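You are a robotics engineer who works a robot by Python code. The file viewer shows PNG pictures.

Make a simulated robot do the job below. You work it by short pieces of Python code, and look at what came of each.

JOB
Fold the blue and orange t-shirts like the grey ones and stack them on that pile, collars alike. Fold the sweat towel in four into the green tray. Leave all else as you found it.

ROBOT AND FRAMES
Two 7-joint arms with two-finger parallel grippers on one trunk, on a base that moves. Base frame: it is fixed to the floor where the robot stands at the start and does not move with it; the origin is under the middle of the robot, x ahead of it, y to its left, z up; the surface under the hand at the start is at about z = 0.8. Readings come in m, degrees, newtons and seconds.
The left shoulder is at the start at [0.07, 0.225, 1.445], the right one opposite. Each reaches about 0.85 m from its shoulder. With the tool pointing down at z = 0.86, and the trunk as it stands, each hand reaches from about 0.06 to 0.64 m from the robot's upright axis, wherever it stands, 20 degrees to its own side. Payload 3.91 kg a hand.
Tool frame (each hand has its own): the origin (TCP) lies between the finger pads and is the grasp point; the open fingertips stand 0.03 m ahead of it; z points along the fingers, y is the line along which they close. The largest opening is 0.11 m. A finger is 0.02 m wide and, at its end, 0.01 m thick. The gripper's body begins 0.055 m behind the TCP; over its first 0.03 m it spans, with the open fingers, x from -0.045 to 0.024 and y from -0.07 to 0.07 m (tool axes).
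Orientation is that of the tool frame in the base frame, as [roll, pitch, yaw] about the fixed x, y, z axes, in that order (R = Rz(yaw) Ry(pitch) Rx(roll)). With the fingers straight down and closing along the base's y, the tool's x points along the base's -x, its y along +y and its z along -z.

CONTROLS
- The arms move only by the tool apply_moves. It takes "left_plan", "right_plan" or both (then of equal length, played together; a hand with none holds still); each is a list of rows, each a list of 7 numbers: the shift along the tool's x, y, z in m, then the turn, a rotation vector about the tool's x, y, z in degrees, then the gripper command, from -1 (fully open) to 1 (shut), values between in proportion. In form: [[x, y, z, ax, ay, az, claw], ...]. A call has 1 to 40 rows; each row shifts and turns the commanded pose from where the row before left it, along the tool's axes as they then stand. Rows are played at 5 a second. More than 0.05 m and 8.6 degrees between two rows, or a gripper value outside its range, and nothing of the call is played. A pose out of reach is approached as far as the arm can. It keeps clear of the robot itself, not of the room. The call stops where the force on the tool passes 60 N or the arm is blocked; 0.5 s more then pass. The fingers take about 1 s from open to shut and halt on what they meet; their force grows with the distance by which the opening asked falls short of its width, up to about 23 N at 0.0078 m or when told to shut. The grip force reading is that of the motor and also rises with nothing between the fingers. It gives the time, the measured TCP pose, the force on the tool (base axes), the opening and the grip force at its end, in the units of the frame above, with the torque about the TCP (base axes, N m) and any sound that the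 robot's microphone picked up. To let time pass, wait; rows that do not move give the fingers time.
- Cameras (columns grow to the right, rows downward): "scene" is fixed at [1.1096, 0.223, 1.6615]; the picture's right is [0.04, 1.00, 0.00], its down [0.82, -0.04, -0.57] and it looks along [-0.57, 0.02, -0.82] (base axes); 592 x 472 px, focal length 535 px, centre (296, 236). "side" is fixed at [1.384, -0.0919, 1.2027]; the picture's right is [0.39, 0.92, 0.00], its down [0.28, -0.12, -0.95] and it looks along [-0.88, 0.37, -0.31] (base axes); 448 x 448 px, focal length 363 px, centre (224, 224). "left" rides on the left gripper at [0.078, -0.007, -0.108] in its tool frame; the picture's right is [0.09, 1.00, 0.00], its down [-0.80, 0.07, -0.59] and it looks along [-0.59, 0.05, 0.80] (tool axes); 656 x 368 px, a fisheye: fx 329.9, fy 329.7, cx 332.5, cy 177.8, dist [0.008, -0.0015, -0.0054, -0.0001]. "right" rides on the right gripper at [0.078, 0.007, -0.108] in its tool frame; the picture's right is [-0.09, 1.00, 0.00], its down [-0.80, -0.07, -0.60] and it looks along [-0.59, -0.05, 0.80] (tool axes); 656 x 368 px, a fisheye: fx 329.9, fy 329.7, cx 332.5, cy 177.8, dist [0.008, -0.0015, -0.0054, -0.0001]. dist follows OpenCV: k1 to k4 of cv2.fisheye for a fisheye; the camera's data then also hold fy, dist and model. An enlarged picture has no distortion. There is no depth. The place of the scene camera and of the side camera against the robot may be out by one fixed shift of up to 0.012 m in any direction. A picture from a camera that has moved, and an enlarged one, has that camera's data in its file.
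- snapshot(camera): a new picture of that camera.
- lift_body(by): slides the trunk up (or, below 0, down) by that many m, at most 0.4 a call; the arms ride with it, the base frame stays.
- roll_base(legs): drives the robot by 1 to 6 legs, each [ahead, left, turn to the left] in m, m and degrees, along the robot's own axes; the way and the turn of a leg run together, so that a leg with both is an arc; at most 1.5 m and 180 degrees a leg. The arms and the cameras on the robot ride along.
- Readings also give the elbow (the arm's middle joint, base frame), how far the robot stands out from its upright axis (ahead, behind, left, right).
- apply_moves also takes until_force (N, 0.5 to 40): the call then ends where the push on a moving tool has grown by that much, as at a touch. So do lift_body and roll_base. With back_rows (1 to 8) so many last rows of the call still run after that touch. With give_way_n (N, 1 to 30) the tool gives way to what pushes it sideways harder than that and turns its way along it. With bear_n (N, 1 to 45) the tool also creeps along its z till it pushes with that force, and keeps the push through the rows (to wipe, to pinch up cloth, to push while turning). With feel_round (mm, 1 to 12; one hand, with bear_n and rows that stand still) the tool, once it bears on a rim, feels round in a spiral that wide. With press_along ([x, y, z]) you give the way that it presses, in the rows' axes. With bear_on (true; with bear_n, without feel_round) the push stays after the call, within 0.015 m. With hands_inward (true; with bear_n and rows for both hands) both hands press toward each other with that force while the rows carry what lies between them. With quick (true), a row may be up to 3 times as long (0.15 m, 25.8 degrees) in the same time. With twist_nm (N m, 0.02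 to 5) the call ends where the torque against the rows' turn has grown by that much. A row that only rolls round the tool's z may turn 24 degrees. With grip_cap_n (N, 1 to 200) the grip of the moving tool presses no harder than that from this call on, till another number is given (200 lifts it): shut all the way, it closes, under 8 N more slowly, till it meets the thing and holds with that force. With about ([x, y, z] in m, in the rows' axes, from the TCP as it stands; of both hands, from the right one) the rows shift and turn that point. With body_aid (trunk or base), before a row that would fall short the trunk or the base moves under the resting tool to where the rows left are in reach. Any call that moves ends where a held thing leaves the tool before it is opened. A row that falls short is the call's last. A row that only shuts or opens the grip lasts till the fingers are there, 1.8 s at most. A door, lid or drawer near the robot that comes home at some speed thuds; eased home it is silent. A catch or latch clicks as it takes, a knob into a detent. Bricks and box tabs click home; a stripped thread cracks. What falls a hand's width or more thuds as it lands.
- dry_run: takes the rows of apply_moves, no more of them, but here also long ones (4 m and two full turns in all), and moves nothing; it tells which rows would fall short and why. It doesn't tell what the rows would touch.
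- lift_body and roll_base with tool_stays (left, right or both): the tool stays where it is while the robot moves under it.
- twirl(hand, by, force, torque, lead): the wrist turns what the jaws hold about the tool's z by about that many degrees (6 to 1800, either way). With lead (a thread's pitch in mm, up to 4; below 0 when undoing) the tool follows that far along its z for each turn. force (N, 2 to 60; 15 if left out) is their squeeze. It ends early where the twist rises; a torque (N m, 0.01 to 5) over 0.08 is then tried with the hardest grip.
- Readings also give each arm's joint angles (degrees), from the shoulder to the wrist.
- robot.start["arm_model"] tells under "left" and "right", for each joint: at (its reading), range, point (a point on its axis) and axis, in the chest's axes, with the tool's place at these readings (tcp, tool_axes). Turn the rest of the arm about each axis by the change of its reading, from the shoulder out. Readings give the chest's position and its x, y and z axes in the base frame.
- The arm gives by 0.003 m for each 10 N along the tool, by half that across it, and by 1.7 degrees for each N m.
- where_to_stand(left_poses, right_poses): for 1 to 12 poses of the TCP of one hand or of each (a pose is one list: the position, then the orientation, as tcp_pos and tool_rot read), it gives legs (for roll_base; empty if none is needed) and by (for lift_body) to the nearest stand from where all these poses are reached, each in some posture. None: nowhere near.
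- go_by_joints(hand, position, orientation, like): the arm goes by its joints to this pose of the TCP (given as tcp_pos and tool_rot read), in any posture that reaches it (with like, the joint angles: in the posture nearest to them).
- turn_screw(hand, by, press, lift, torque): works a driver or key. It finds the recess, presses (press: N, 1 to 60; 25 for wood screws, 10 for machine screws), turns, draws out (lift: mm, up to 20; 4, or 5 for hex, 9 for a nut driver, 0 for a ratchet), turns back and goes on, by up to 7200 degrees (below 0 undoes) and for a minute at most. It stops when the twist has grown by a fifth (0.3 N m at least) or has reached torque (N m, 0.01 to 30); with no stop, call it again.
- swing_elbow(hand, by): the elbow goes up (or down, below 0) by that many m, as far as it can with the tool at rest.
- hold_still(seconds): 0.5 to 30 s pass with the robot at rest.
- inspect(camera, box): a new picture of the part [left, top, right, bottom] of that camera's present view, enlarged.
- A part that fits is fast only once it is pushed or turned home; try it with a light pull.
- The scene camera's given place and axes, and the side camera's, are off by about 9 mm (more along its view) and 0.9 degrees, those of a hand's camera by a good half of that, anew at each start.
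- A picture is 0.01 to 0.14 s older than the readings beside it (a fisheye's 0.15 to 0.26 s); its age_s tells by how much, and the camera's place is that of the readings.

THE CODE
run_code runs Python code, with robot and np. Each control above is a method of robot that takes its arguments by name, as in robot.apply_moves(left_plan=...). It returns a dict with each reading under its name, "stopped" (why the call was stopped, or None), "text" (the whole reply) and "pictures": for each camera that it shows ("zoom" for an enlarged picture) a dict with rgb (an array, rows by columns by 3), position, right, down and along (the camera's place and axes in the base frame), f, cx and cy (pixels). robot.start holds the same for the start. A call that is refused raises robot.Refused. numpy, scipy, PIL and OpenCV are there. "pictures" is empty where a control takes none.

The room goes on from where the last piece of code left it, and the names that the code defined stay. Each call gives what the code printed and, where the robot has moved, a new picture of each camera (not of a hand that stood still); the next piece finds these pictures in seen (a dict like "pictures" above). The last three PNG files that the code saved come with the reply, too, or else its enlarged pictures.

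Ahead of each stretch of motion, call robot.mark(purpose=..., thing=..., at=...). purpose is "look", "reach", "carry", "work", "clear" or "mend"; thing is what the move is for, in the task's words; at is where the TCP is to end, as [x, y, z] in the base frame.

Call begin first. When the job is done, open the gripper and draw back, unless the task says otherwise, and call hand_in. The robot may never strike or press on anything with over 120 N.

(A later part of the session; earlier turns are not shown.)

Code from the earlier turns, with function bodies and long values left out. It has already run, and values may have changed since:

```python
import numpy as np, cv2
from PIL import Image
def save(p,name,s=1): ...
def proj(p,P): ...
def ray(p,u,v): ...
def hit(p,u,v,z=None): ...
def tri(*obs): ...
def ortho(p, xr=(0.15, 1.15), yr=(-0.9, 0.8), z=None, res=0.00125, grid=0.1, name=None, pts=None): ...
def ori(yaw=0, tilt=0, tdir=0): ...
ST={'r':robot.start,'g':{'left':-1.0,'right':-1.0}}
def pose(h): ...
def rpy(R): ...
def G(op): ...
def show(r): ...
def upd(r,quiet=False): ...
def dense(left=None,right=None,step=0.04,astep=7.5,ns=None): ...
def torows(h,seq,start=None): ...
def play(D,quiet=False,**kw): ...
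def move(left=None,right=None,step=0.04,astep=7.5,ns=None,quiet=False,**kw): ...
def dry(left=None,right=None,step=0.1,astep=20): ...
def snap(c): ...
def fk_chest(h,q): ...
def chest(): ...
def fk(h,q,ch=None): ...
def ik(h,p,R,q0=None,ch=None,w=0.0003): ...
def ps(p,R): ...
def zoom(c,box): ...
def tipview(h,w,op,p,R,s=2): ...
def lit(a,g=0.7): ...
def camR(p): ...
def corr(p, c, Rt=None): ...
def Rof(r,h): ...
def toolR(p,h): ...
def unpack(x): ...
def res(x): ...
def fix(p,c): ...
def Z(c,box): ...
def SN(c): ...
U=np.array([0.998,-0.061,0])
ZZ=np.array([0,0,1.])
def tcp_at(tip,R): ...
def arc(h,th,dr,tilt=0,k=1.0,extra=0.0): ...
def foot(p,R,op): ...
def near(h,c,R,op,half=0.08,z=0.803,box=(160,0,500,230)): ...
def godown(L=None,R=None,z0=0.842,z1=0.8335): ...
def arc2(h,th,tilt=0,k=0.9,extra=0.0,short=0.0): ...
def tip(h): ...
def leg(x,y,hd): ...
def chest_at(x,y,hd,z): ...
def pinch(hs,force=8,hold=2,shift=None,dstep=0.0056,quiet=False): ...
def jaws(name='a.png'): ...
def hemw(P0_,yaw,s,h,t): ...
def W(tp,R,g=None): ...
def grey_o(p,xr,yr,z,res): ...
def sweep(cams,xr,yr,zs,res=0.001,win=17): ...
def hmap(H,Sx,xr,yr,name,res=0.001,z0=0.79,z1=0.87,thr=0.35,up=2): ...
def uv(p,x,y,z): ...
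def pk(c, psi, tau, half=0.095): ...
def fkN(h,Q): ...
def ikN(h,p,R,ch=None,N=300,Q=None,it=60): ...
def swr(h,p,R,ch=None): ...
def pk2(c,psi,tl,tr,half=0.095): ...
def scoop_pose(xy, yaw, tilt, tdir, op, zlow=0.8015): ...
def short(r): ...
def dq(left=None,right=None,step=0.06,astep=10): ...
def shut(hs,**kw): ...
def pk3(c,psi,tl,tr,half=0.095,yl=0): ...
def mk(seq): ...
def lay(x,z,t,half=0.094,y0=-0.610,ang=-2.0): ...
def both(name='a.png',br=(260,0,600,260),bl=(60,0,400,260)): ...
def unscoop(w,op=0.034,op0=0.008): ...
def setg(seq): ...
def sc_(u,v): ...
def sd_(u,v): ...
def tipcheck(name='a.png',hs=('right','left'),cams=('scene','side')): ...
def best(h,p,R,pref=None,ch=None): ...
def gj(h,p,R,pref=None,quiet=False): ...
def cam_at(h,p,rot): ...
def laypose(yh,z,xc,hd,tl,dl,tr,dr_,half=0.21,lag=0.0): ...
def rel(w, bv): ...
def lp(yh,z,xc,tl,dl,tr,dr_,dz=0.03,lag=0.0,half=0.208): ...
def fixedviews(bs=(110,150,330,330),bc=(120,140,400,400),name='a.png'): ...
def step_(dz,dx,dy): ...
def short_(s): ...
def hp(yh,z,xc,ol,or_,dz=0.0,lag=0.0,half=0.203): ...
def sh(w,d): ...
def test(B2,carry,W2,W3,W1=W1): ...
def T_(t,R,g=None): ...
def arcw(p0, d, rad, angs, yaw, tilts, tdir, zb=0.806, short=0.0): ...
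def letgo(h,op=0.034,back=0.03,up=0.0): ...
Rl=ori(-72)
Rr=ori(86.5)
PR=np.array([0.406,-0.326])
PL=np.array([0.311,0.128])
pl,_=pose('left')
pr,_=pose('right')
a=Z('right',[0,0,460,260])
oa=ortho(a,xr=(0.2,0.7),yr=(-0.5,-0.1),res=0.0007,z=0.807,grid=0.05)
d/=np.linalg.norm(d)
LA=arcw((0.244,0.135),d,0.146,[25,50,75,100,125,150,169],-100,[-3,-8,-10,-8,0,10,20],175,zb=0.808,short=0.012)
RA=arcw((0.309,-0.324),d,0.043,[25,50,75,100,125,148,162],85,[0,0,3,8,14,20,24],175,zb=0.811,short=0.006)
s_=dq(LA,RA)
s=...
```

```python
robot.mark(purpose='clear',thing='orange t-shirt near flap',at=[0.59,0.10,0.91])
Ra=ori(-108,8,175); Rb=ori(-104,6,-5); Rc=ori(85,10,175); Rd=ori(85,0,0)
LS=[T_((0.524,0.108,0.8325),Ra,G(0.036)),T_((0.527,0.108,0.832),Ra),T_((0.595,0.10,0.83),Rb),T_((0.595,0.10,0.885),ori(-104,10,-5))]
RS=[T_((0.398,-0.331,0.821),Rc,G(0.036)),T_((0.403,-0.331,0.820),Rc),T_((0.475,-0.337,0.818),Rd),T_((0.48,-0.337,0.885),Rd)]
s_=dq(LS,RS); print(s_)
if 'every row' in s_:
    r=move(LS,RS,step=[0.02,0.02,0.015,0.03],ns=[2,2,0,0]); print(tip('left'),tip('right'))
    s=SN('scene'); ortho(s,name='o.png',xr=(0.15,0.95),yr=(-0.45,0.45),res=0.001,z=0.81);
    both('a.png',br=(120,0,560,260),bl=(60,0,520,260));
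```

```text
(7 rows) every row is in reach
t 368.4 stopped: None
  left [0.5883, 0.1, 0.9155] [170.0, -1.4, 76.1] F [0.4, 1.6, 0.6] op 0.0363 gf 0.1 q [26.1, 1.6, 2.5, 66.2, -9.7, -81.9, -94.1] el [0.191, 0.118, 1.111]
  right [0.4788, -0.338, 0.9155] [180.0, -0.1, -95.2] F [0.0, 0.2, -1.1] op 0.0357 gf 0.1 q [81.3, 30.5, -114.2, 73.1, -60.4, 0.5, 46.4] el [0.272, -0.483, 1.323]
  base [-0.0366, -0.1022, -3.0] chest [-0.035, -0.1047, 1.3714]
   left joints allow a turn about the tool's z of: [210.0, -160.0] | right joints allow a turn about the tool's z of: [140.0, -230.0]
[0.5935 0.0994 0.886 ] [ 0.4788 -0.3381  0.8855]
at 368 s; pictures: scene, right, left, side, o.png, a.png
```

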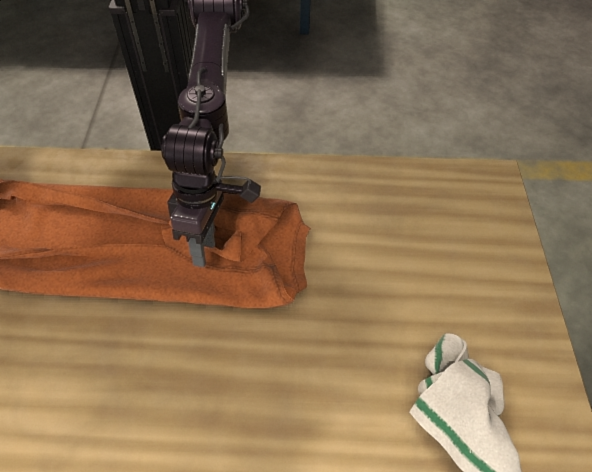

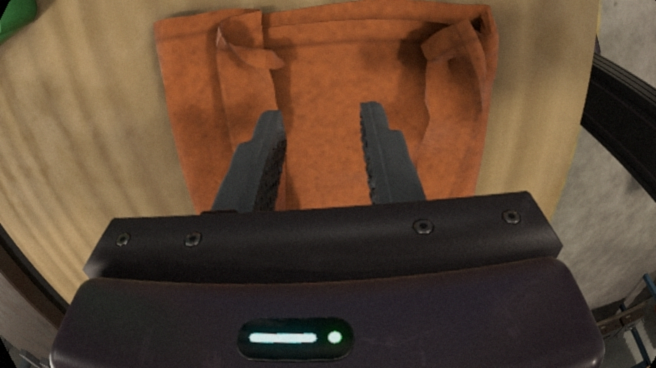

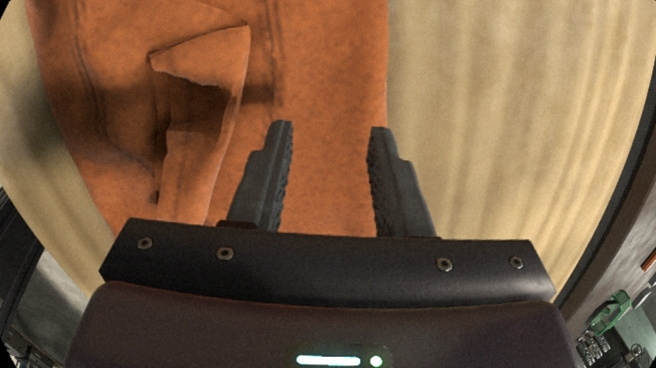

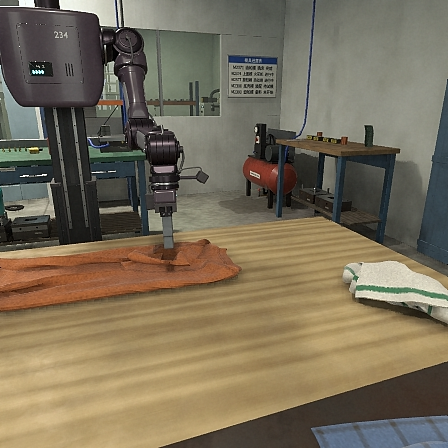

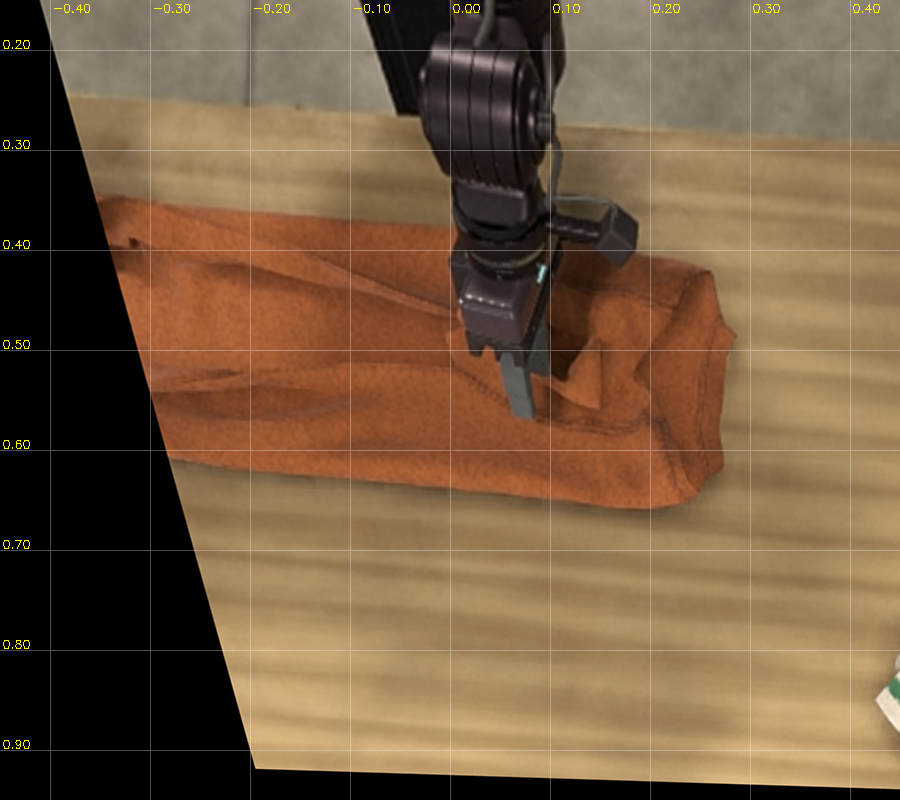

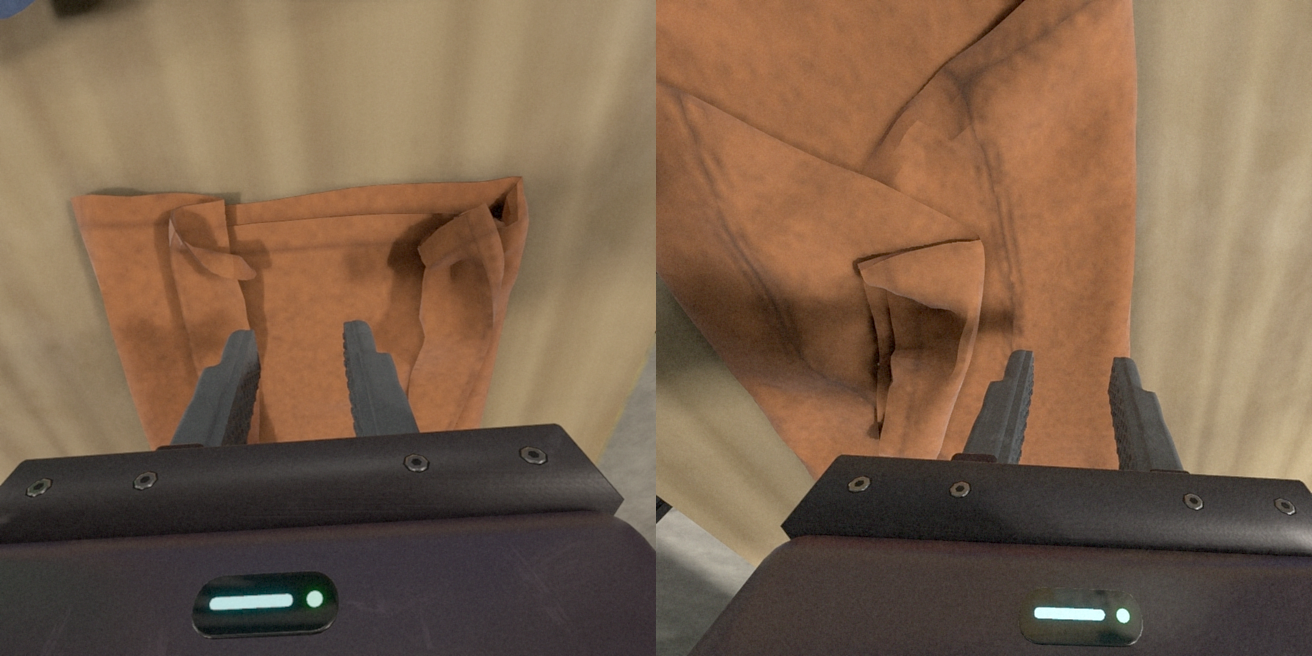

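```python
a=Z('right',[120,0,560,220]); oa=ortho(a,xr=(0.3,0.66),yr=(-0.45,-0.25),res=0.0004,z=0.81,grid=0.02); Image.fromarray(lit(oa)).save('a.png')
robot.mark(purpose='reach',thing='orange t-shirt hem',at=[0.56,-0.36,0.837])
r=upd(robot.roll_base(legs=[leg(0.055,-0.21,-25)]))
```

```text
t 370.6 stopped: None
  left [0.7086, -0.257, 0.9154] [170.0, -1.4, 54.2] F [0.6, 1.0, 0.9] op 0.0363 gf 0.0 q [25.9, 1.6, 2.5, 66.4, -9.7, -82.0, -94.1] el [0.346, -0.091, 1.111]
  right [0.4429, -0.6226, 0.9145] [179.9, -0.1, -117.1] F [0.2, 0.8, 0.7] op 0.0357 gf 0.1 q [81.3, 30.6, -114.2, 73.2, -60.4, 0.4, 46.4] el [0.197, -0.68, 1.323]
  base [0.047, -0.2109, -25.2] chest [0.0546, -0.2146, 1.3714]
at 371 s; pictures: scene, right, left, side, a.png
```

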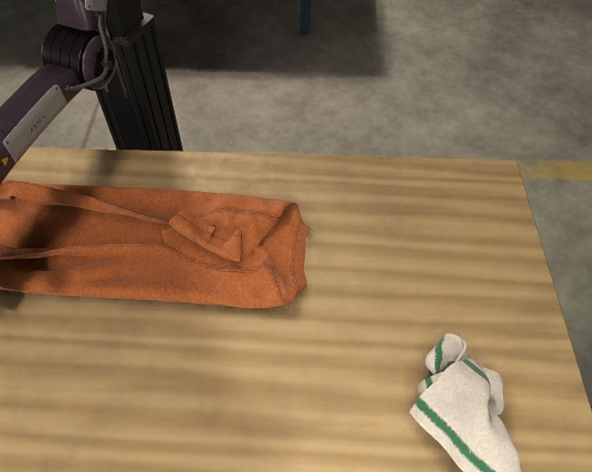

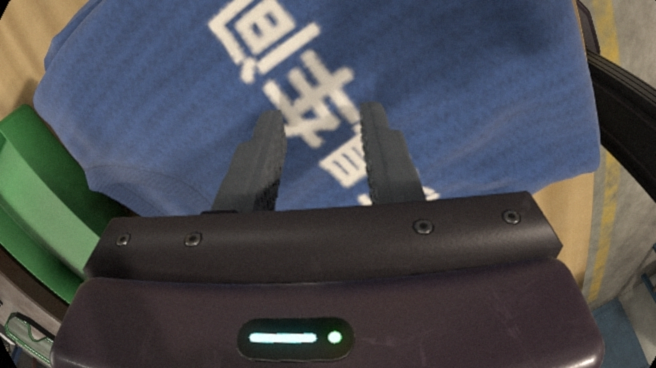

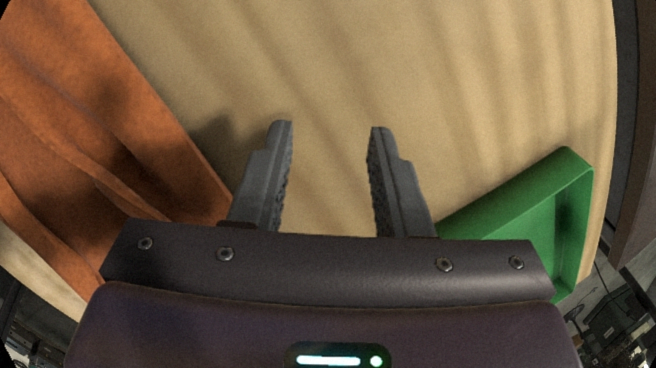

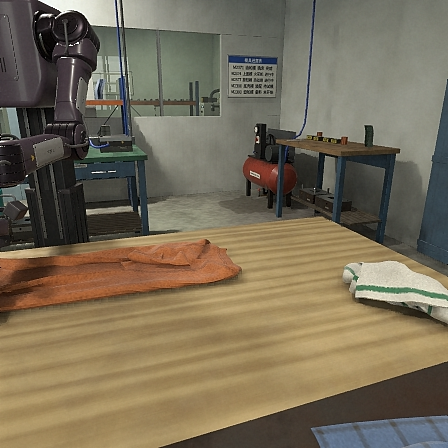

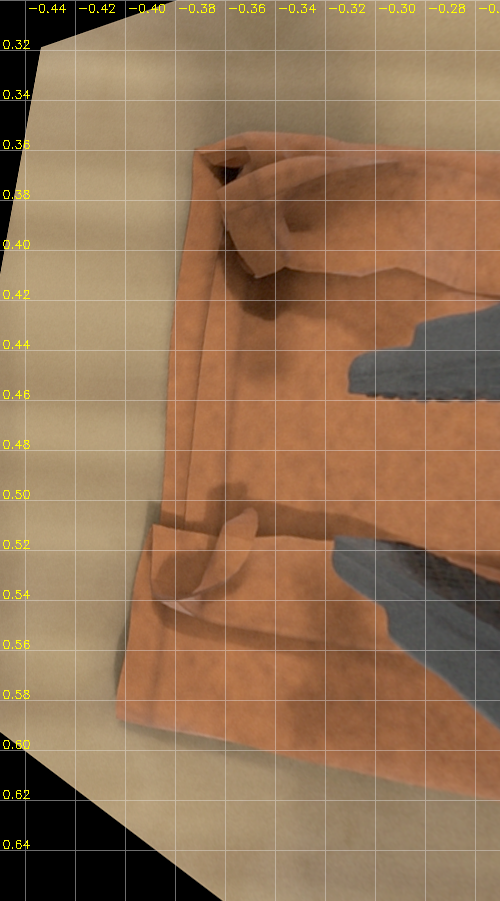

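```python
ang=-6.5; Vp=np.array([-np.sin(np.radians(ang)),np.cos(np.radians(ang)),0]); Up=np.array([np.cos(np.radians(ang)),np.sin(np.radians(ang)),0])
PL=np.array([0.566,-0.354]); PR=np.array([0.388,-0.337]); Rl=ori(-180+ang); Rr=ori(ang)
LS=[((0.66,-0.29,0.925),ori(-150,5,-20),G(0.044)),((*PL,0.885),Rl),((*PL,0.837),)]
RS=[((0.42,-0.50,0.935),ori(35),G(0.044)),((*PR,0.885),Rr),((*PR,0.837),)]
def adv(a,z,t):
    Rl_=ori(-180+ang,abs(t),(90+ang) if t<0 else (-90+ang)); Rr_=ori(ang,abs(t),(90+ang) if t<0 else (-90+ang))
    return T_(np.array([*PL,z])+Vp*(a+0.022),Rl_)[:2],T_(np.array([*PR,z])+Vp*(a+0.022),Rr_)[:2]
for seq in ([(0.04,0.91,5),(0.075,0.87,20),(0.10,0.835,28)],[(0.04,0.91,0),(0.06,0.87,10),(0.07,0.835,15)],[(0.04,0.91,0)]):
    A=[adv(*s_) for s_ in seq]
    print(dq(LS+[a[0] for a in A],RS+[a[1] for a in A])[:600])
```

```text
(15 rows) right hand would fall short: row 13, 14, 15 (row 13: the arm would meet the robot's body; short by 0.004 m and 1.0 degrees; no clear posture reaches the last pose from here; it does with the base 0.141 m ahead and 0.141 to the left; it does with the tool turned by [30.0, -3.0, 0.0] degrees about the base axes; with body_aid the robot looks for a place from which the rows are in reach)
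(14 rows) right hand would fall short: row 14 (row 14: the arm would meet the robot's body; short by 0.038 m and 5.0 degrees; the last pose is in reach with the trunk moved by -0.65 m; with body_aid the robot looks for a place from which the rows are in reach)
(12 rows) every row is in reach
at 371 s; pictures: scene, side
```

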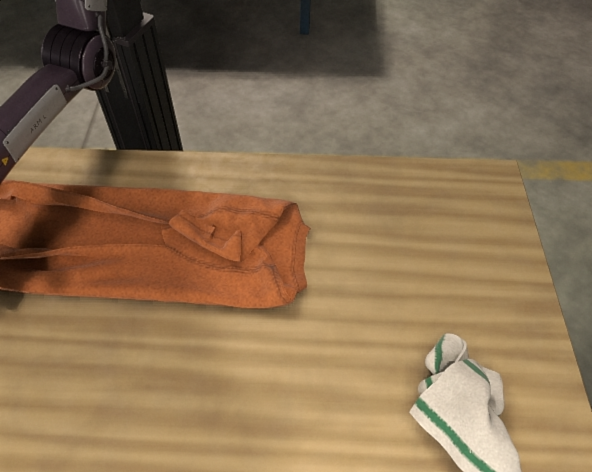

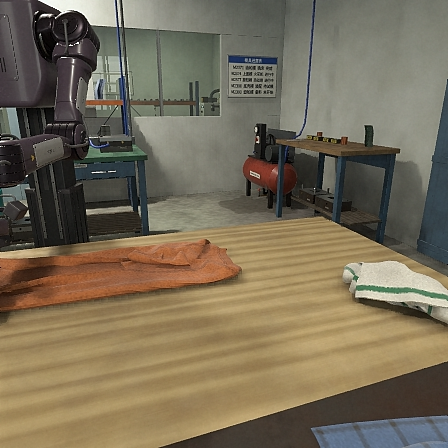

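```python
r=move(LS[:2],RS[:2],step=0.035)
ia=near('right',(*PR,0.8),Rr,0.044,z=0.81); ib=near('left',(*PL,0.8),Rl,0.044,z=0.81)
Image.fromarray(lit(np.hstack([ia,ib]))).save('a.png')
```

```text
t 373.1 stopped: None
  left [0.5662, -0.3531, 0.8852] [180.0, 0.3, -6.7] F [0.2, 1.3, 0.1] op 0.0422 gf 0.0 q [20.8, -4.0, -10.6, 68.6, -34.7, -89.7, -115.6] el [0.309, -0.111, 1.099]
  right [0.3875, -0.3361, 0.8847] [-179.8, -0.1, 173.5] F [-0.1, 0.6, 0.8] op 0.0447 gf 0.0 q [62.7, 7.5, -100.9, 83.9, -72.5, -25.6, 146.5] el [0.248, -0.574, 1.231]
  base [0.047, -0.2108, -25.1] chest [0.0535, -0.2129, 1.3716]
   left joints allow a turn about the tool's z of: [170.0, -120.0] | right joints allow a turn about the tool's z of: [30.0, -350.0]
at 373 s; pictures: scene, right, left, side, a.png
```

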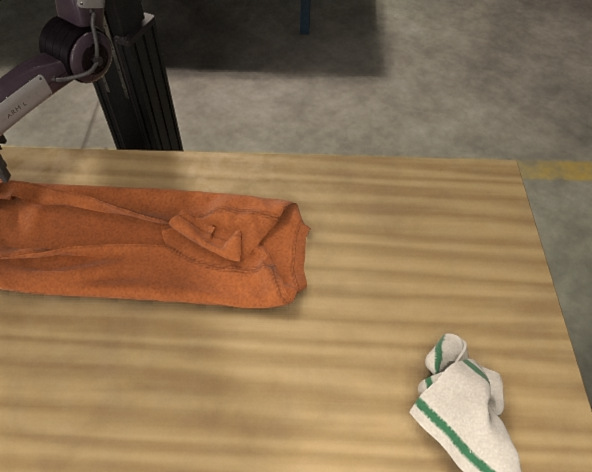

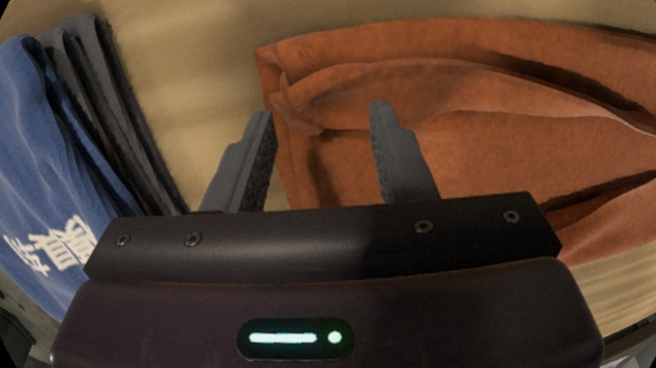

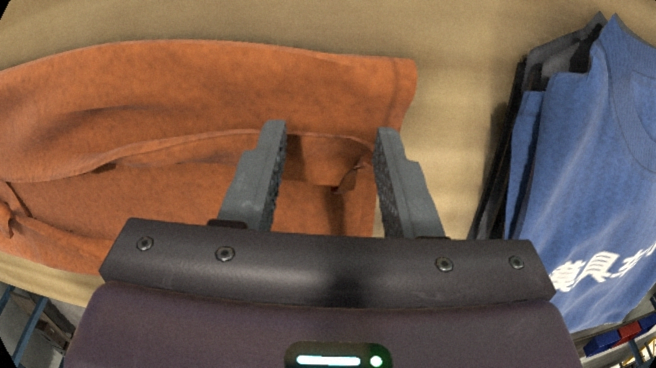

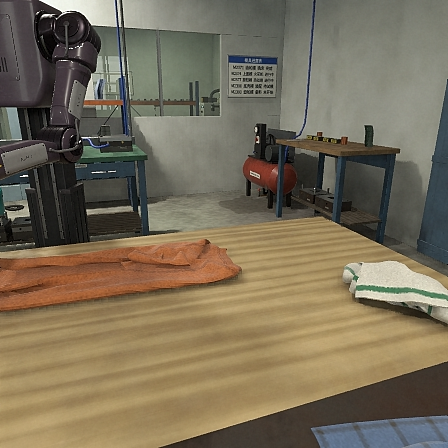

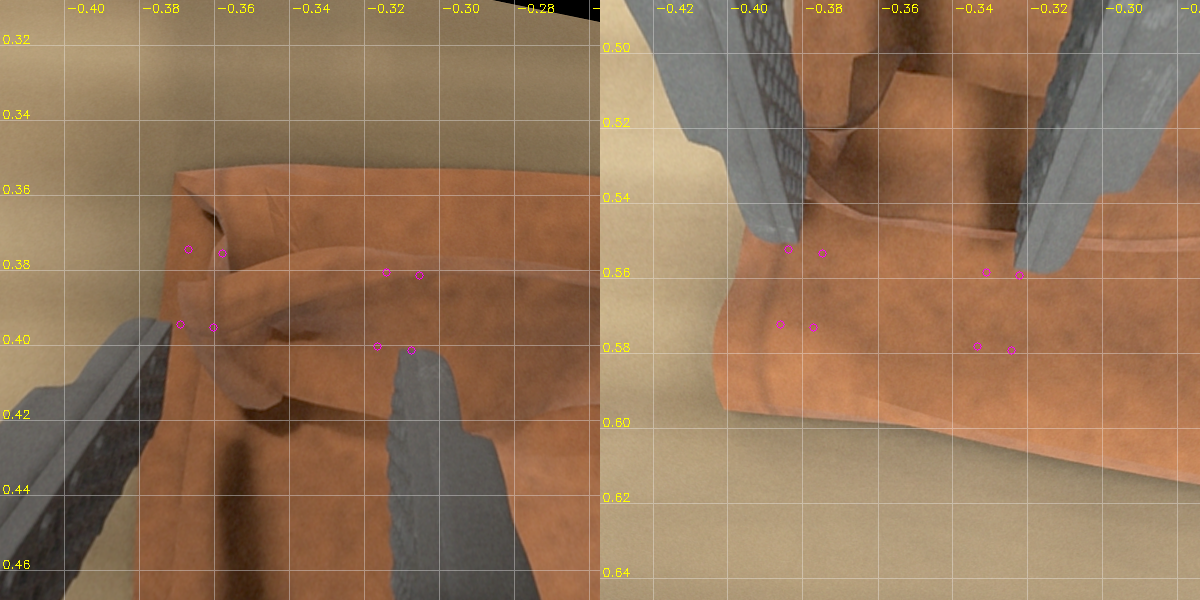

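```python
PR=np.array([0.384,-0.331]); PL=np.array([0.567,-0.350])
r=move([((*PL,0.86),Rl,G(0.048)),((*PL,0.845),),((*PL,0.837),)],[((*PR,0.86),Rr,G(0.048)),((*PR,0.845),),((*PR,0.838),)],step=[0.02,0.0125,0.0045],quiet=True)
print(ST['r']['left_contact_force'],ST['r']['right_contact_force'])
r=pinch(['left','right'],shift={'left':Vp,'right':Vp},dstep=0.006,force=9)
pl,_=pose('left'); pr,_=pose('right')
robot.mark(purpose='work',thing='orange t-shirt, fold hem to collar',at=[0.62,0.17,0.86])
r=move([(pl+ZZ*0.035+Vp*0.01,Rl,1.0)],[(pr+ZZ*0.035+Vp*0.01,Rr,1.0)],step=0.011)
both('a.png',br=(200,0,460,230),bl=(200,20,460,250));
e=Z('side',[0,230,120,330]); Image.fromarray(lit(e['rgb'])).save('e.png')
```

```text
[0.6, 0.4, 2.9] [0.1, 2.0, 3.6]
t 378.9 stopped: None
  left [0.5708, -0.3284, 0.8354] [179.6, -0.8, -6.5] F [-0.6, -1.7, 9.8] op 0.0088 gf 10.9 q [20.4, 1.1, -14.3, 62.8, -34.0, -79.5, -114.7] el [0.318, -0.087, 1.097]
  right [0.3883, -0.3095, 0.8372] [-179.7, 0.0, 173.7] F [-1.2, -3.1, 9.1] op 0.0078 gf 6.3 q [57.3, 1.4, -103.3, 73.0, -66.6, -27.5, 141.0] el [0.248, -0.539, 1.206]
  base [0.047, -0.2108, -25.1] chest [0.0518, -0.2127, 1.3716]
   left joints allow a turn about the tool's z of: [170.0, -110.0] | right joints allow a turn about the tool's z of: [180.0, -340.0]
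t 380.3 stopped: None
  left [0.5717, -0.316, 0.8666] [-179.6, 0.4, -6.5] F [-0.3, 0.5, 0.5] op 0.0084 gf 10.2 q [18.4, -0.9, -8.1, 69.4, -38.7, -87.6, -114.8] el [0.307, -0.091, 1.094]
  right [0.3887, -0.2977, 0.8698] [179.7, 0.3, 173.3] F [0.6, 0.6, -0.8] op 0.0067 gf 4.1 q [58.9, 1.8, -100.2, 78.3, -71.6, -28.4, 146.2] el [0.252, -0.543, 1.214]
  base [0.047, -0.2108, -25.1] chest [0.0536, -0.2122, 1.3716]
   left joints allow a turn about the tool's z of: [170.0, -120.0] | right joints allow a turn about the tool's z of: [40.0, -220.0]
at 380 s; pictures: scene, right, left, side, a.png, e.png
```

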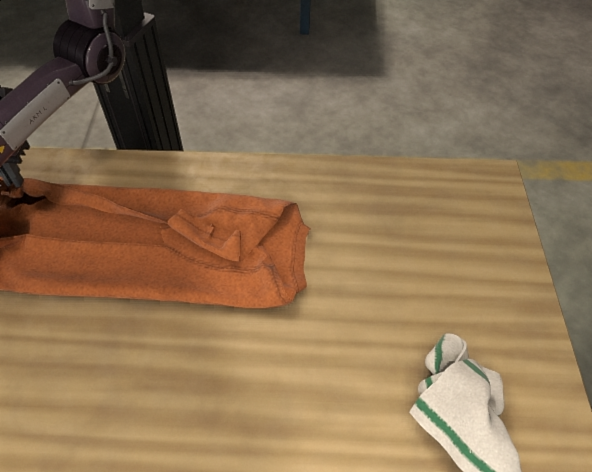

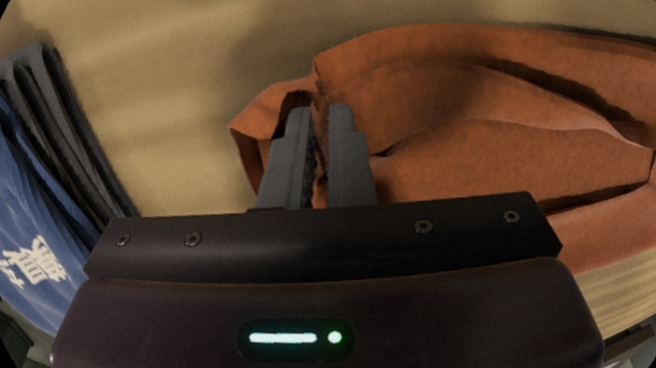

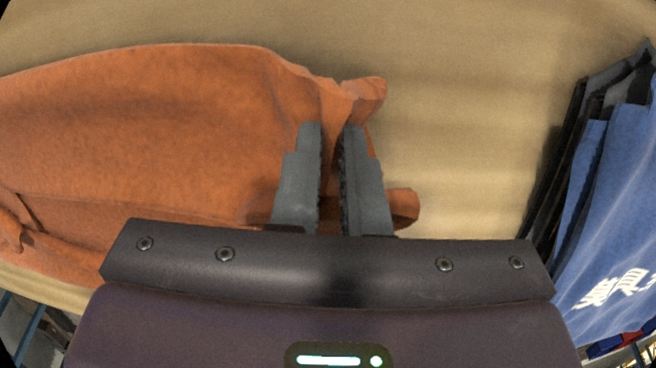

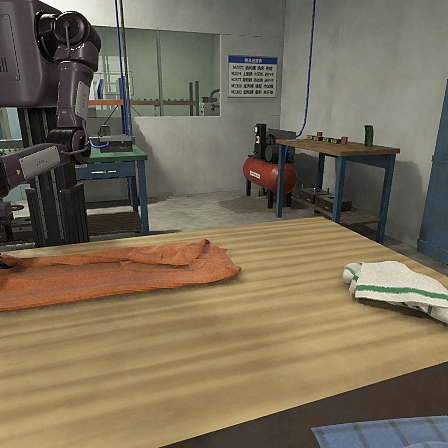

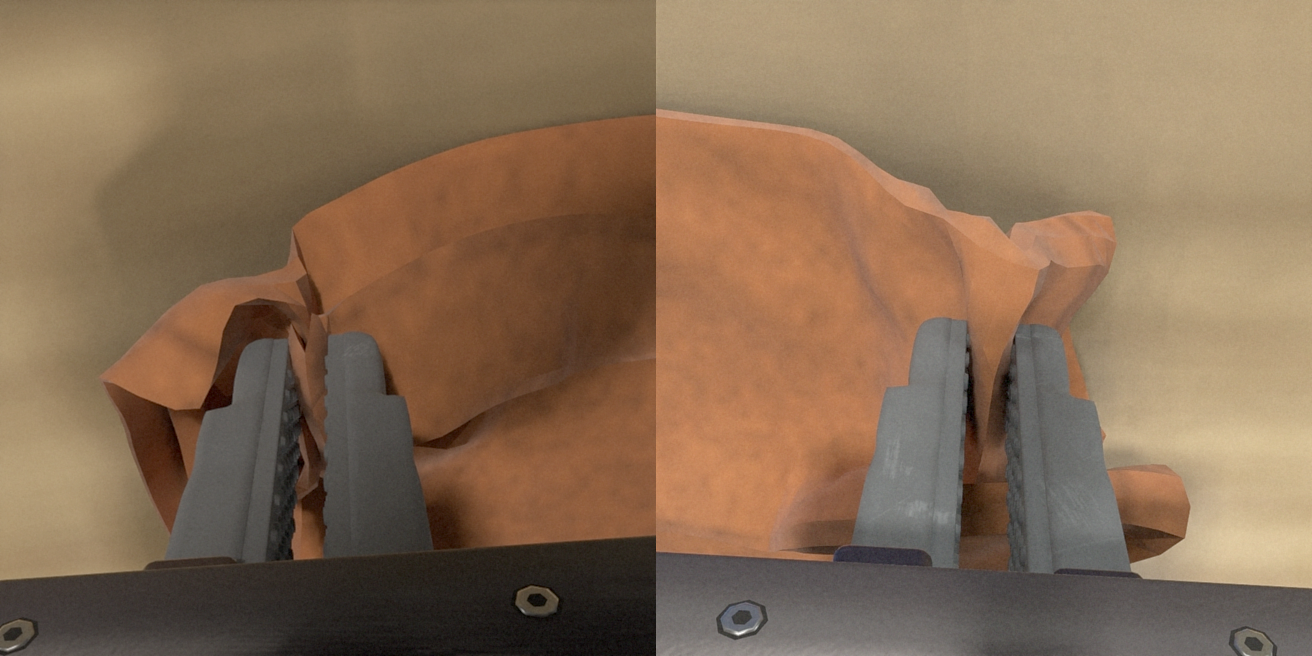

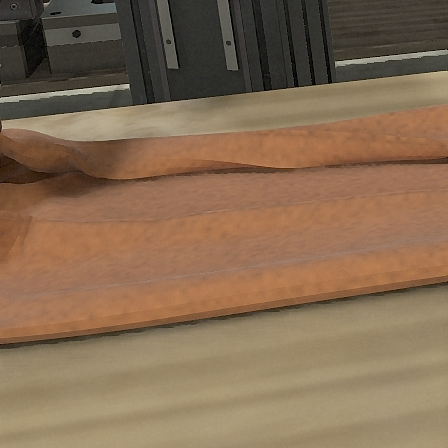

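```python
r=shut(['left','right'],grip_cap_n=200)
A=[adv(0.03,0.88,0),adv(0.05,0.92,3)]
s_=dq([a[0] for a in A],[a[1] for a in A]); print(s_)
if 'every row' in s_:
    r=move([a[0] for a in A],[a[1] for a in A],step=0.018)
    both('a.png',br=(160,0,520,260),bl=(140,0,500,260));
```

```text
t 380.9 stopped: None
  left [0.5717, -0.3161, 0.8665] [-179.6, 0.4, -6.5] F [-0.3, 0.6, 0.6] op 0.0084 gf 10.3 q [18.4, -0.9, -8.2, 69.4, -38.7, -87.6, -114.8] el [0.307, -0.091, 1.093]
  right [0.3887, -0.2979, 0.8697] [179.7, 0.3, 173.3] F [0.5, 0.5, -0.6] op 0.0067 gf 4.0 q [58.9, 1.9, -100.2, 78.3, -71.6, -28.4, 146.2] el [0.252, -0.543, 1.214]
  base [0.047, -0.2109, -25.1] chest [0.0536, -0.2122, 1.3716]
   left joints allow a turn about the tool's z of: [170.0, -120.0] | right joints allow a turn about the tool's z of: [40.0, -220.0]
(2 rows) every row is in reach
t 383.6 stopped: None
  left [0.5749, -0.2768, 0.9503] [177.1, 0.0, -6.4] F [0.3, 1.0, 1.0] op 0.0084 gf 9.5 q [11.4, -7.6, 3.2, 90.9, -26.3, -102.2, -137.4] el [0.262, -0.105, 1.084]
  right [0.3932, -0.2578, 0.9496] [-176.9, -0.3, 173.3] F [-0.3, 0.1, -0.9] op 0.0067 gf 4.2 q [74.1, -8.9, -105.0, 82.7, -78.7, -14.8, 164.4] el [0.299, -0.504, 1.287]
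  base [0.047, -0.2108, -25.1] chest [0.0536, -0.2115, 1.3719]
   left joints allow a turn about the tool's z of: [20.0, -40.0] | right joints allow a turn about the tool's z of: [10.0, -170.0]
at 384 s; pictures: scene, right, left, side, a.png
```

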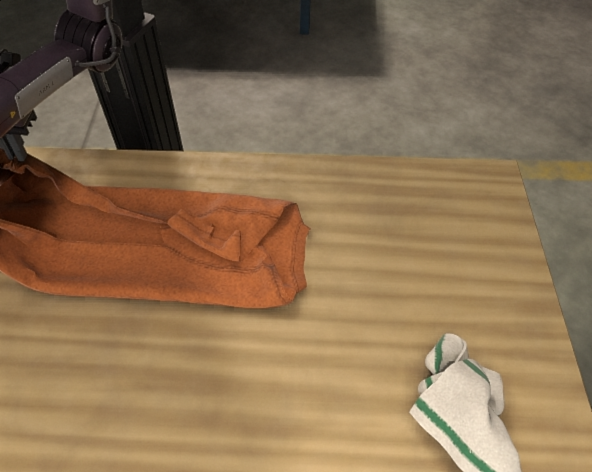

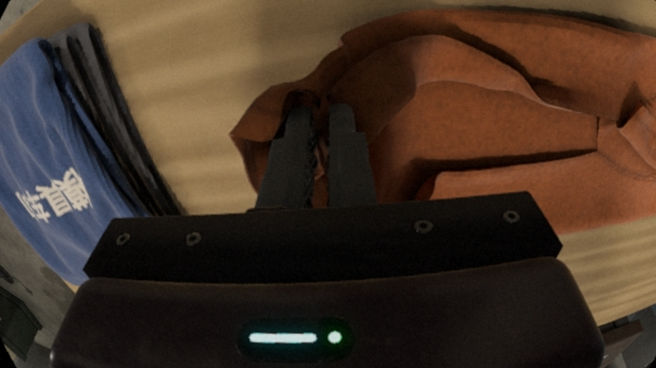

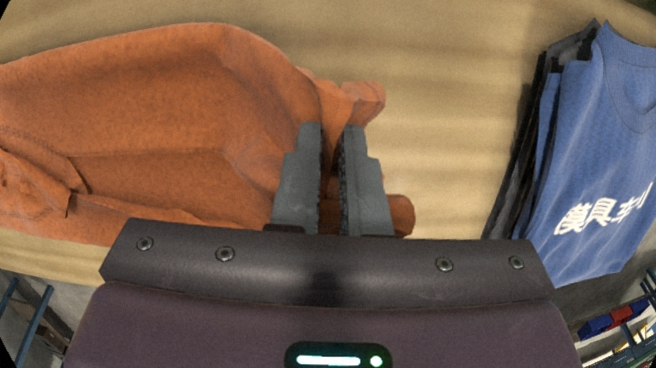

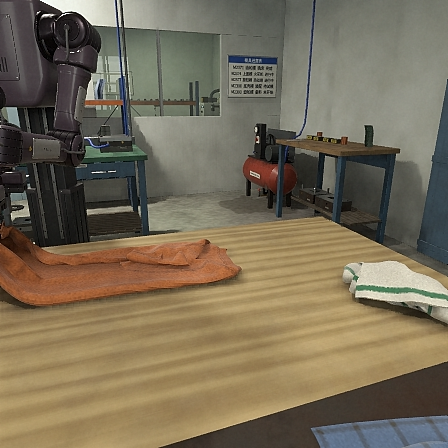

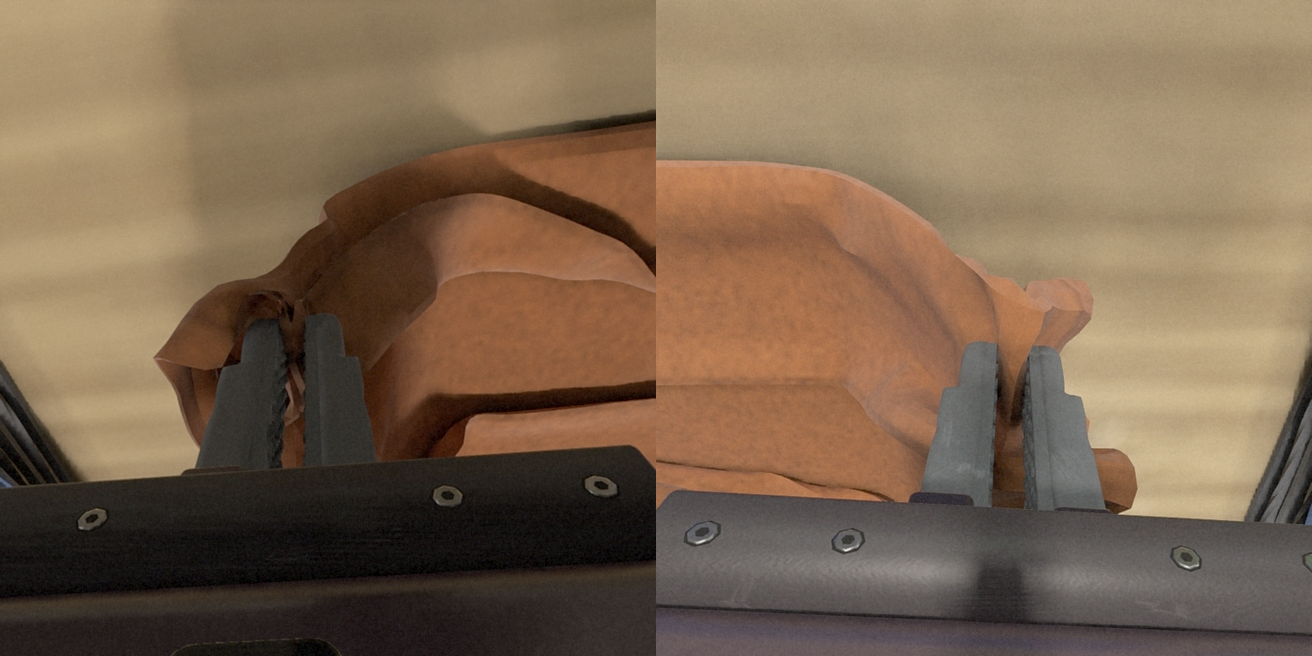

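```python
b=ST['r']['robot x, y, heading']; q=np.array(b[:2])+Vp[:2]*0.32
r=upd(robot.roll_base(legs=[leg(q[0],q[1],-25.1)]),True); print(r['stopped'],tip('left'),tip('right'),ST['r']['left_opening'],ST['r']['right_opening'])
if not r['stopped']:
    b=ST['r']['robot x, y, heading']
    r=upd(robot.roll_base(legs=[leg(b[0]+0.02,b[1]+0.14,-25.1)],tool_stays='both')); print(tip('left'),tip('right'))
s=SN('scene'); ortho(s,name='o.png',xr=(0.15,0.95),yr=(-0.45,0.45),res=0.001,z=0.815);
e=Z('side',[40,170,260,330]); Image.fromarray(lit(e['rgb'])).resize((896,896)).save('e.png')
```

```text
None [0.6109 0.0372 0.9203] [0.4288 0.057  0.9195] 0.0084 0.0067
t 388.6 stopped: None
  left [0.6124, 0.0387, 0.9504] [177.1, 0.0, -6.4] F [0.4, 1.2, 0.4] op 0.0084 gf 10.6 q [16.3, -8.5, -5.2, 83.6, -24.0, -100.1, -130.4] el [0.3259, 0.26, 1.093]
  right [0.4302, 0.0589, 0.9495] [-177.0, -0.3, 173.4] F [1.4, 2.6, 0.6] op 0.0067 gf 4.2 q [75.2, 2.9, -104.9, 91.9, -77.9, -16.3, 161.4] el [0.327, -0.182, 1.29]
  base [0.0909, 0.169, -25.2] chest [0.0996, 0.1677, 1.3719]
   cut short: leg 1
[0.6122 0.0372 0.9204] [0.4299 0.0574 0.9195]
at 389 s; pictures: scene, right, left, side, o.png, e.png
```

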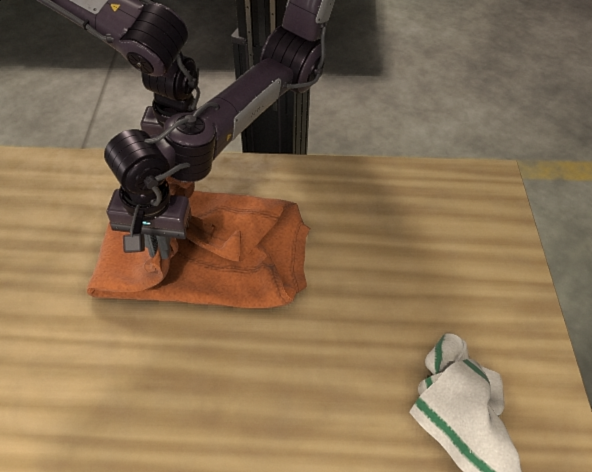

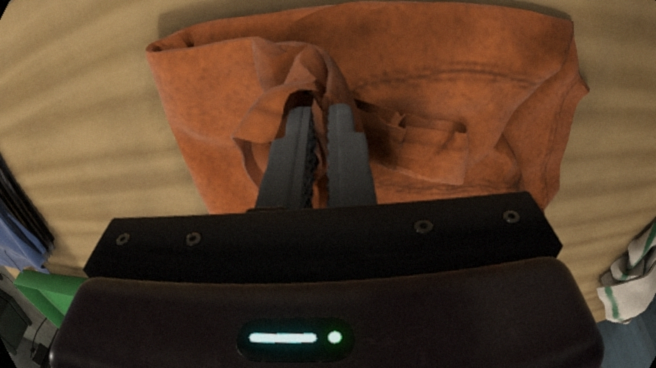

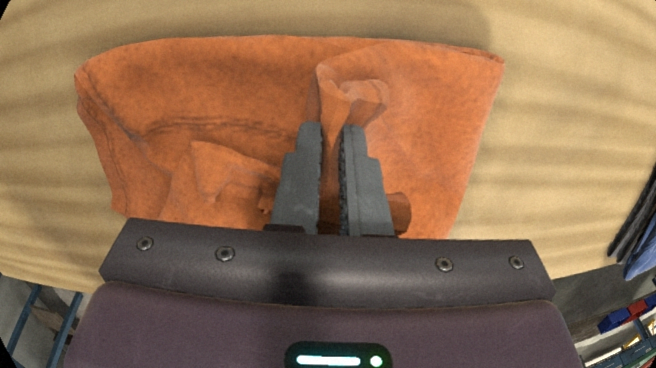

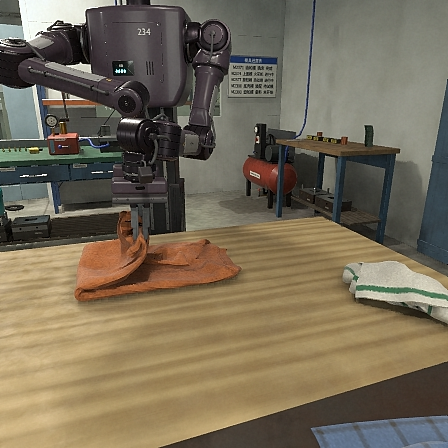

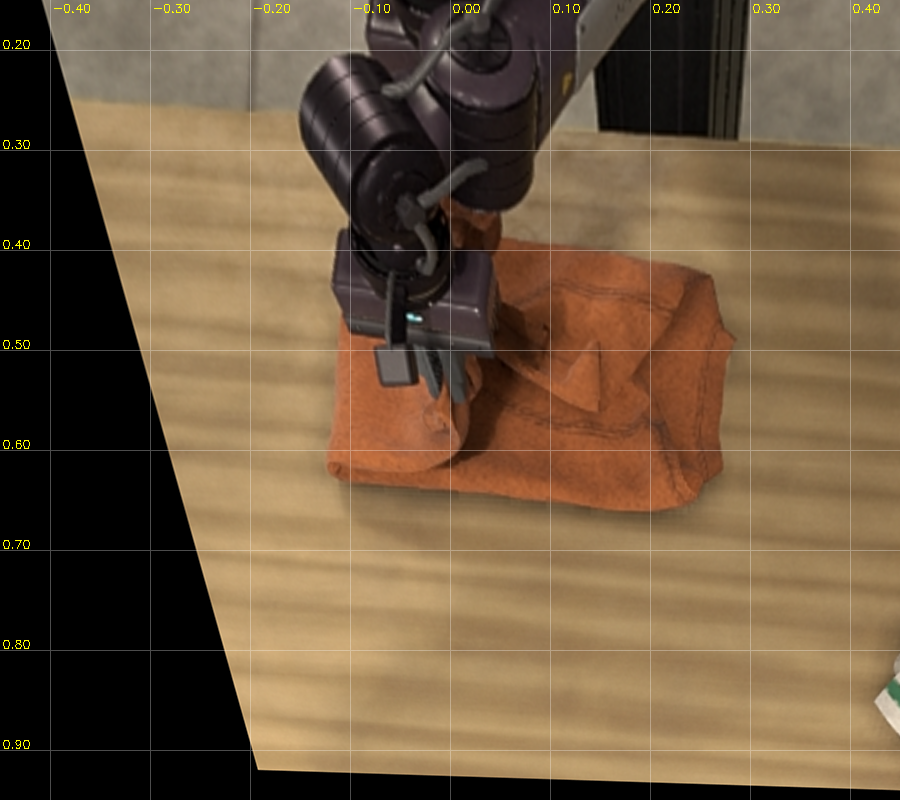

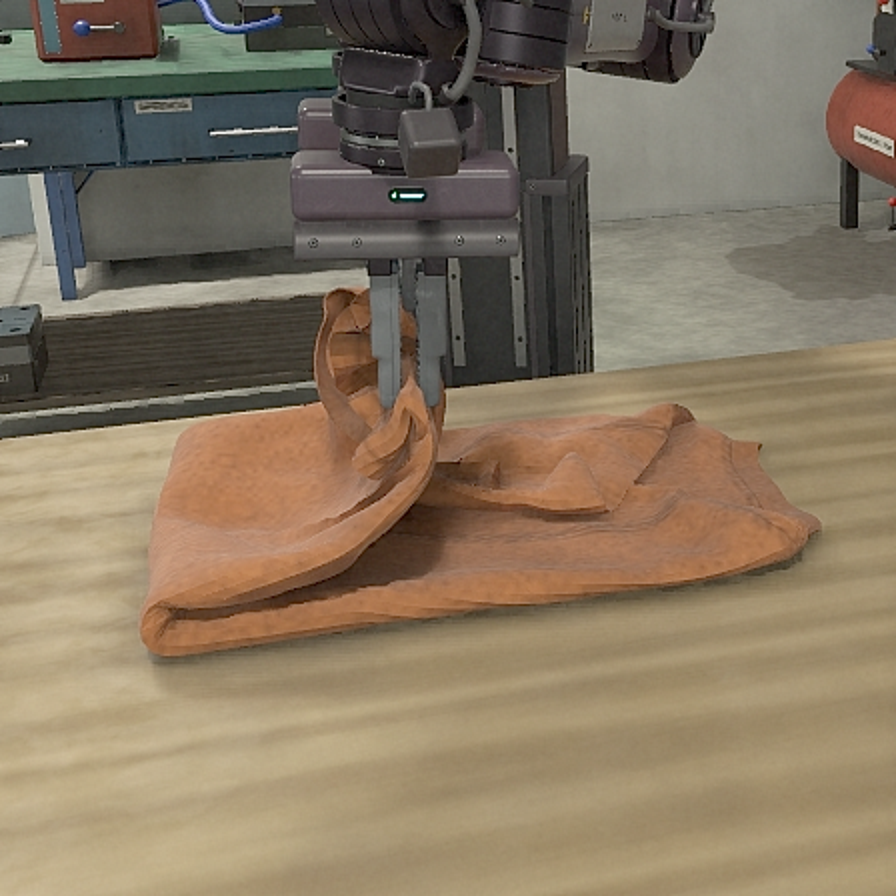

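```python
tl0,tr0=tip('left'),tip('right')
def adv2(a,z,t,g=None,dx=0):
    Rl_=ori(-180+ang,t,-90+ang); Rr_=ori(ang,t,-90+ang)
    return T_(np.array([tl0[0],tl0[1],z])+Vp*a+Up*dx,Rl_,g),T_(np.array([tr0[0],tr0[1],z])+Vp*a-Up*dx,Rr_,g)
A=[adv2(0.03,0.89,6,dx=0.002),adv2(0.052,0.857,14,dx=0.004)]
s_=dq([a[0] for a in A],[a[1] for a in A]); print(s_)
if 'every row' in s_:
    r=move([a[0] for a in A],[a[1] for a in A],step=0.018,quiet=True)
    b=ST['r']['robot x, y, heading']; q=np.array(b[:2])+Vp[:2]*0.06
    r=upd(robot.roll_base(legs=[leg(q[0],q[1],-25.1)])); print(tip('left'),tip('right'))
    s=SN('scene'); ortho(s,name='o.png',xr=(0.25,0.75),yr=(-0.2,0.4),res=0.0007,z=0.815,grid=0.05);
    e=Z('side',[60,200,260,320]); Image.fromarray(lit(e['rgb'])).resize((896,896)).save('e.png')
```

```text
(2 rows) left hand would fall short: row 2 (row 2: the arm would meet the robot's body; short by 0.012 m and 2.0 degrees; another posture of the arm reaches the last pose; with body_aid the robot looks for a place from which the rows are in reach)
right hand would fall short: row 2 (row 2: the arm would meet the other arm; short by 0.017 m and 3.0 degrees; the last pose is in reach with the trunk moved by 0.05 m; with body_ai
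at 389 s; pictures: scene, side
```

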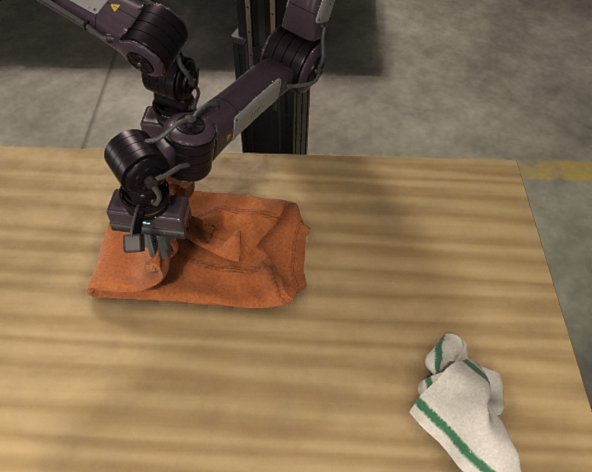

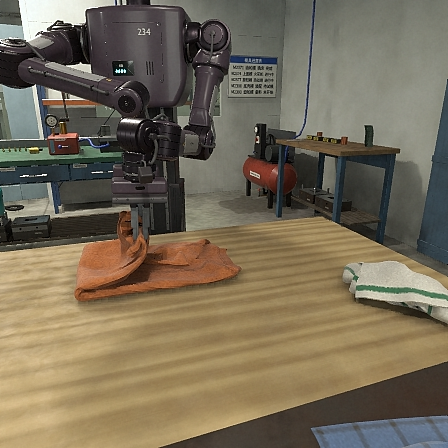

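```python
for seq in ([(0.015,0.89,5),(0.02,0.85,10)],[(0.02,0.89,5),(0.03,0.85,10)],[(0.01,0.89,6),(0.0,0.85,16)],[(0.02,0.89,3),(0.04,0.85,4)]):
    A=[adv2(*s_) for s_ in seq]; print(seq,dq([a[0] for a in A],[a[1] for a in A])[:330])
```

```text
[(0.015, 0.89, 5), (0.02, 0.85, 10)] (2 rows) every row is in reach
[(0.02, 0.89, 5), (0.03, 0.85, 10)] (2 rows) every row is in reach
[(0.01, 0.89, 6), (0.0, 0.85, 16)] (2 rows) left hand would fall short: row 2 (row 2: the arm would meet the robot's body; short by 0.025 m and 6.0 degrees; another posture of the arm reaches the last pose; with body_aid the robot looks for a place from which the rows are in reach)
[(0.02, 0.89, 3), (0.04, 0.85, 4)] (2 rows) every row is in reach
at 389 s; pictures: scene, side
```

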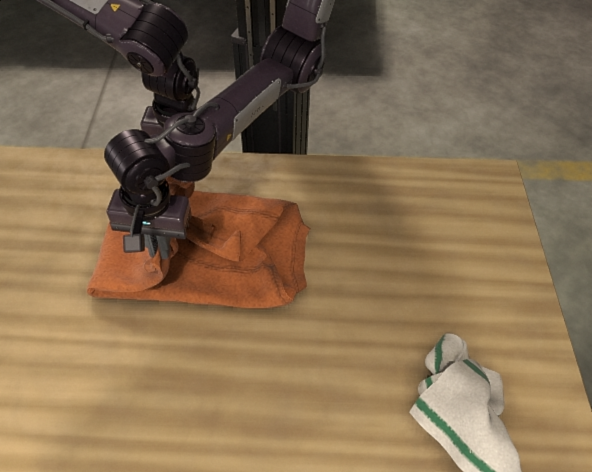

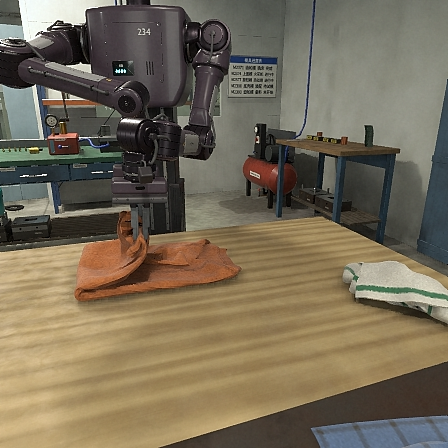

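```python
b=ST['r']['robot x, y, heading']; q=np.array(b[:2])+Vp[:2]*0.065
r=upd(robot.roll_base(legs=[leg(q[0],q[1],b[2])]),True)
tl0,tr0=tip('left'),tip('right')
A=[adv2(0.022,0.89,3,dx=0.002),adv2(0.04,0.853,4,dx=0.003)]
s_=dq([a[0] for a in A],[a[1] for a in A]); print(s_)
if 'every row' in s_:
    r=move([a[0] for a in A],[a[1] for a in A],step=0.018); print(tip('left'),tip('right'))
s=SN('scene'); ortho(s,name='o.png',xr=(0.25,0.75),yr=(-0.2,0.4),res=0.0007,z=0.815,grid=0.05);
e=Z('side',[60,200,260,320]); Image.fromarray(lit(e['rgb'])).resize((896,896)).save('e.png')
a=Z('right',[100,0,600,230]); b=Z('left',[60,0,560,230])
oa=ortho(a,xr=(0.3,0.7),yr=(-0.15,0.33),res=0.0008,z=0.815,grid=0.05); ob=ortho(b,xr=(0.3,0.7),yr=(-0.15,0.33),res=0.0008,z=0.815,grid=0.05)
Image.fromarray(lit(np.hstack([oa,ob]))).save('a.png')
```

```text
(2 rows) every row is in reach
t 393.9 stopped: None
  left [0.6272, 0.1467, 0.8833] [176.1, -0.3, -6.4] F [0.9, 0.2, 2.2] op 0.0084 gf 10.1 q [11.2, -4.6, -6.1, 80.3, -2.1, -89.7, -152.6] el [0.319, 0.3539, 1.083]
  right [0.4389, 0.1661, 0.8833] [-176.4, 0.0, 173.4] F [-0.1, 0.1, 1.3] op 0.0067 gf 3.9 q [68.4, -6.9, -111.5, 77.9, -70.8, -18.8, 158.2] el [0.34, -0.063, 1.257]
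  base [0.0967, 0.2341, -25.0] chest [0.1069, 0.2346, 1.3723]
   left joints allow a turn about the tool's z of: [120.0, -20.0] | right joints allow a turn about the tool's z of: [20.0, -130.0]
[0.6271 0.1447 0.8534] [0.4387 0.1642 0.8534]
at 394 s; pictures: scene, right, left, side, o.png, e.png, a.png
```

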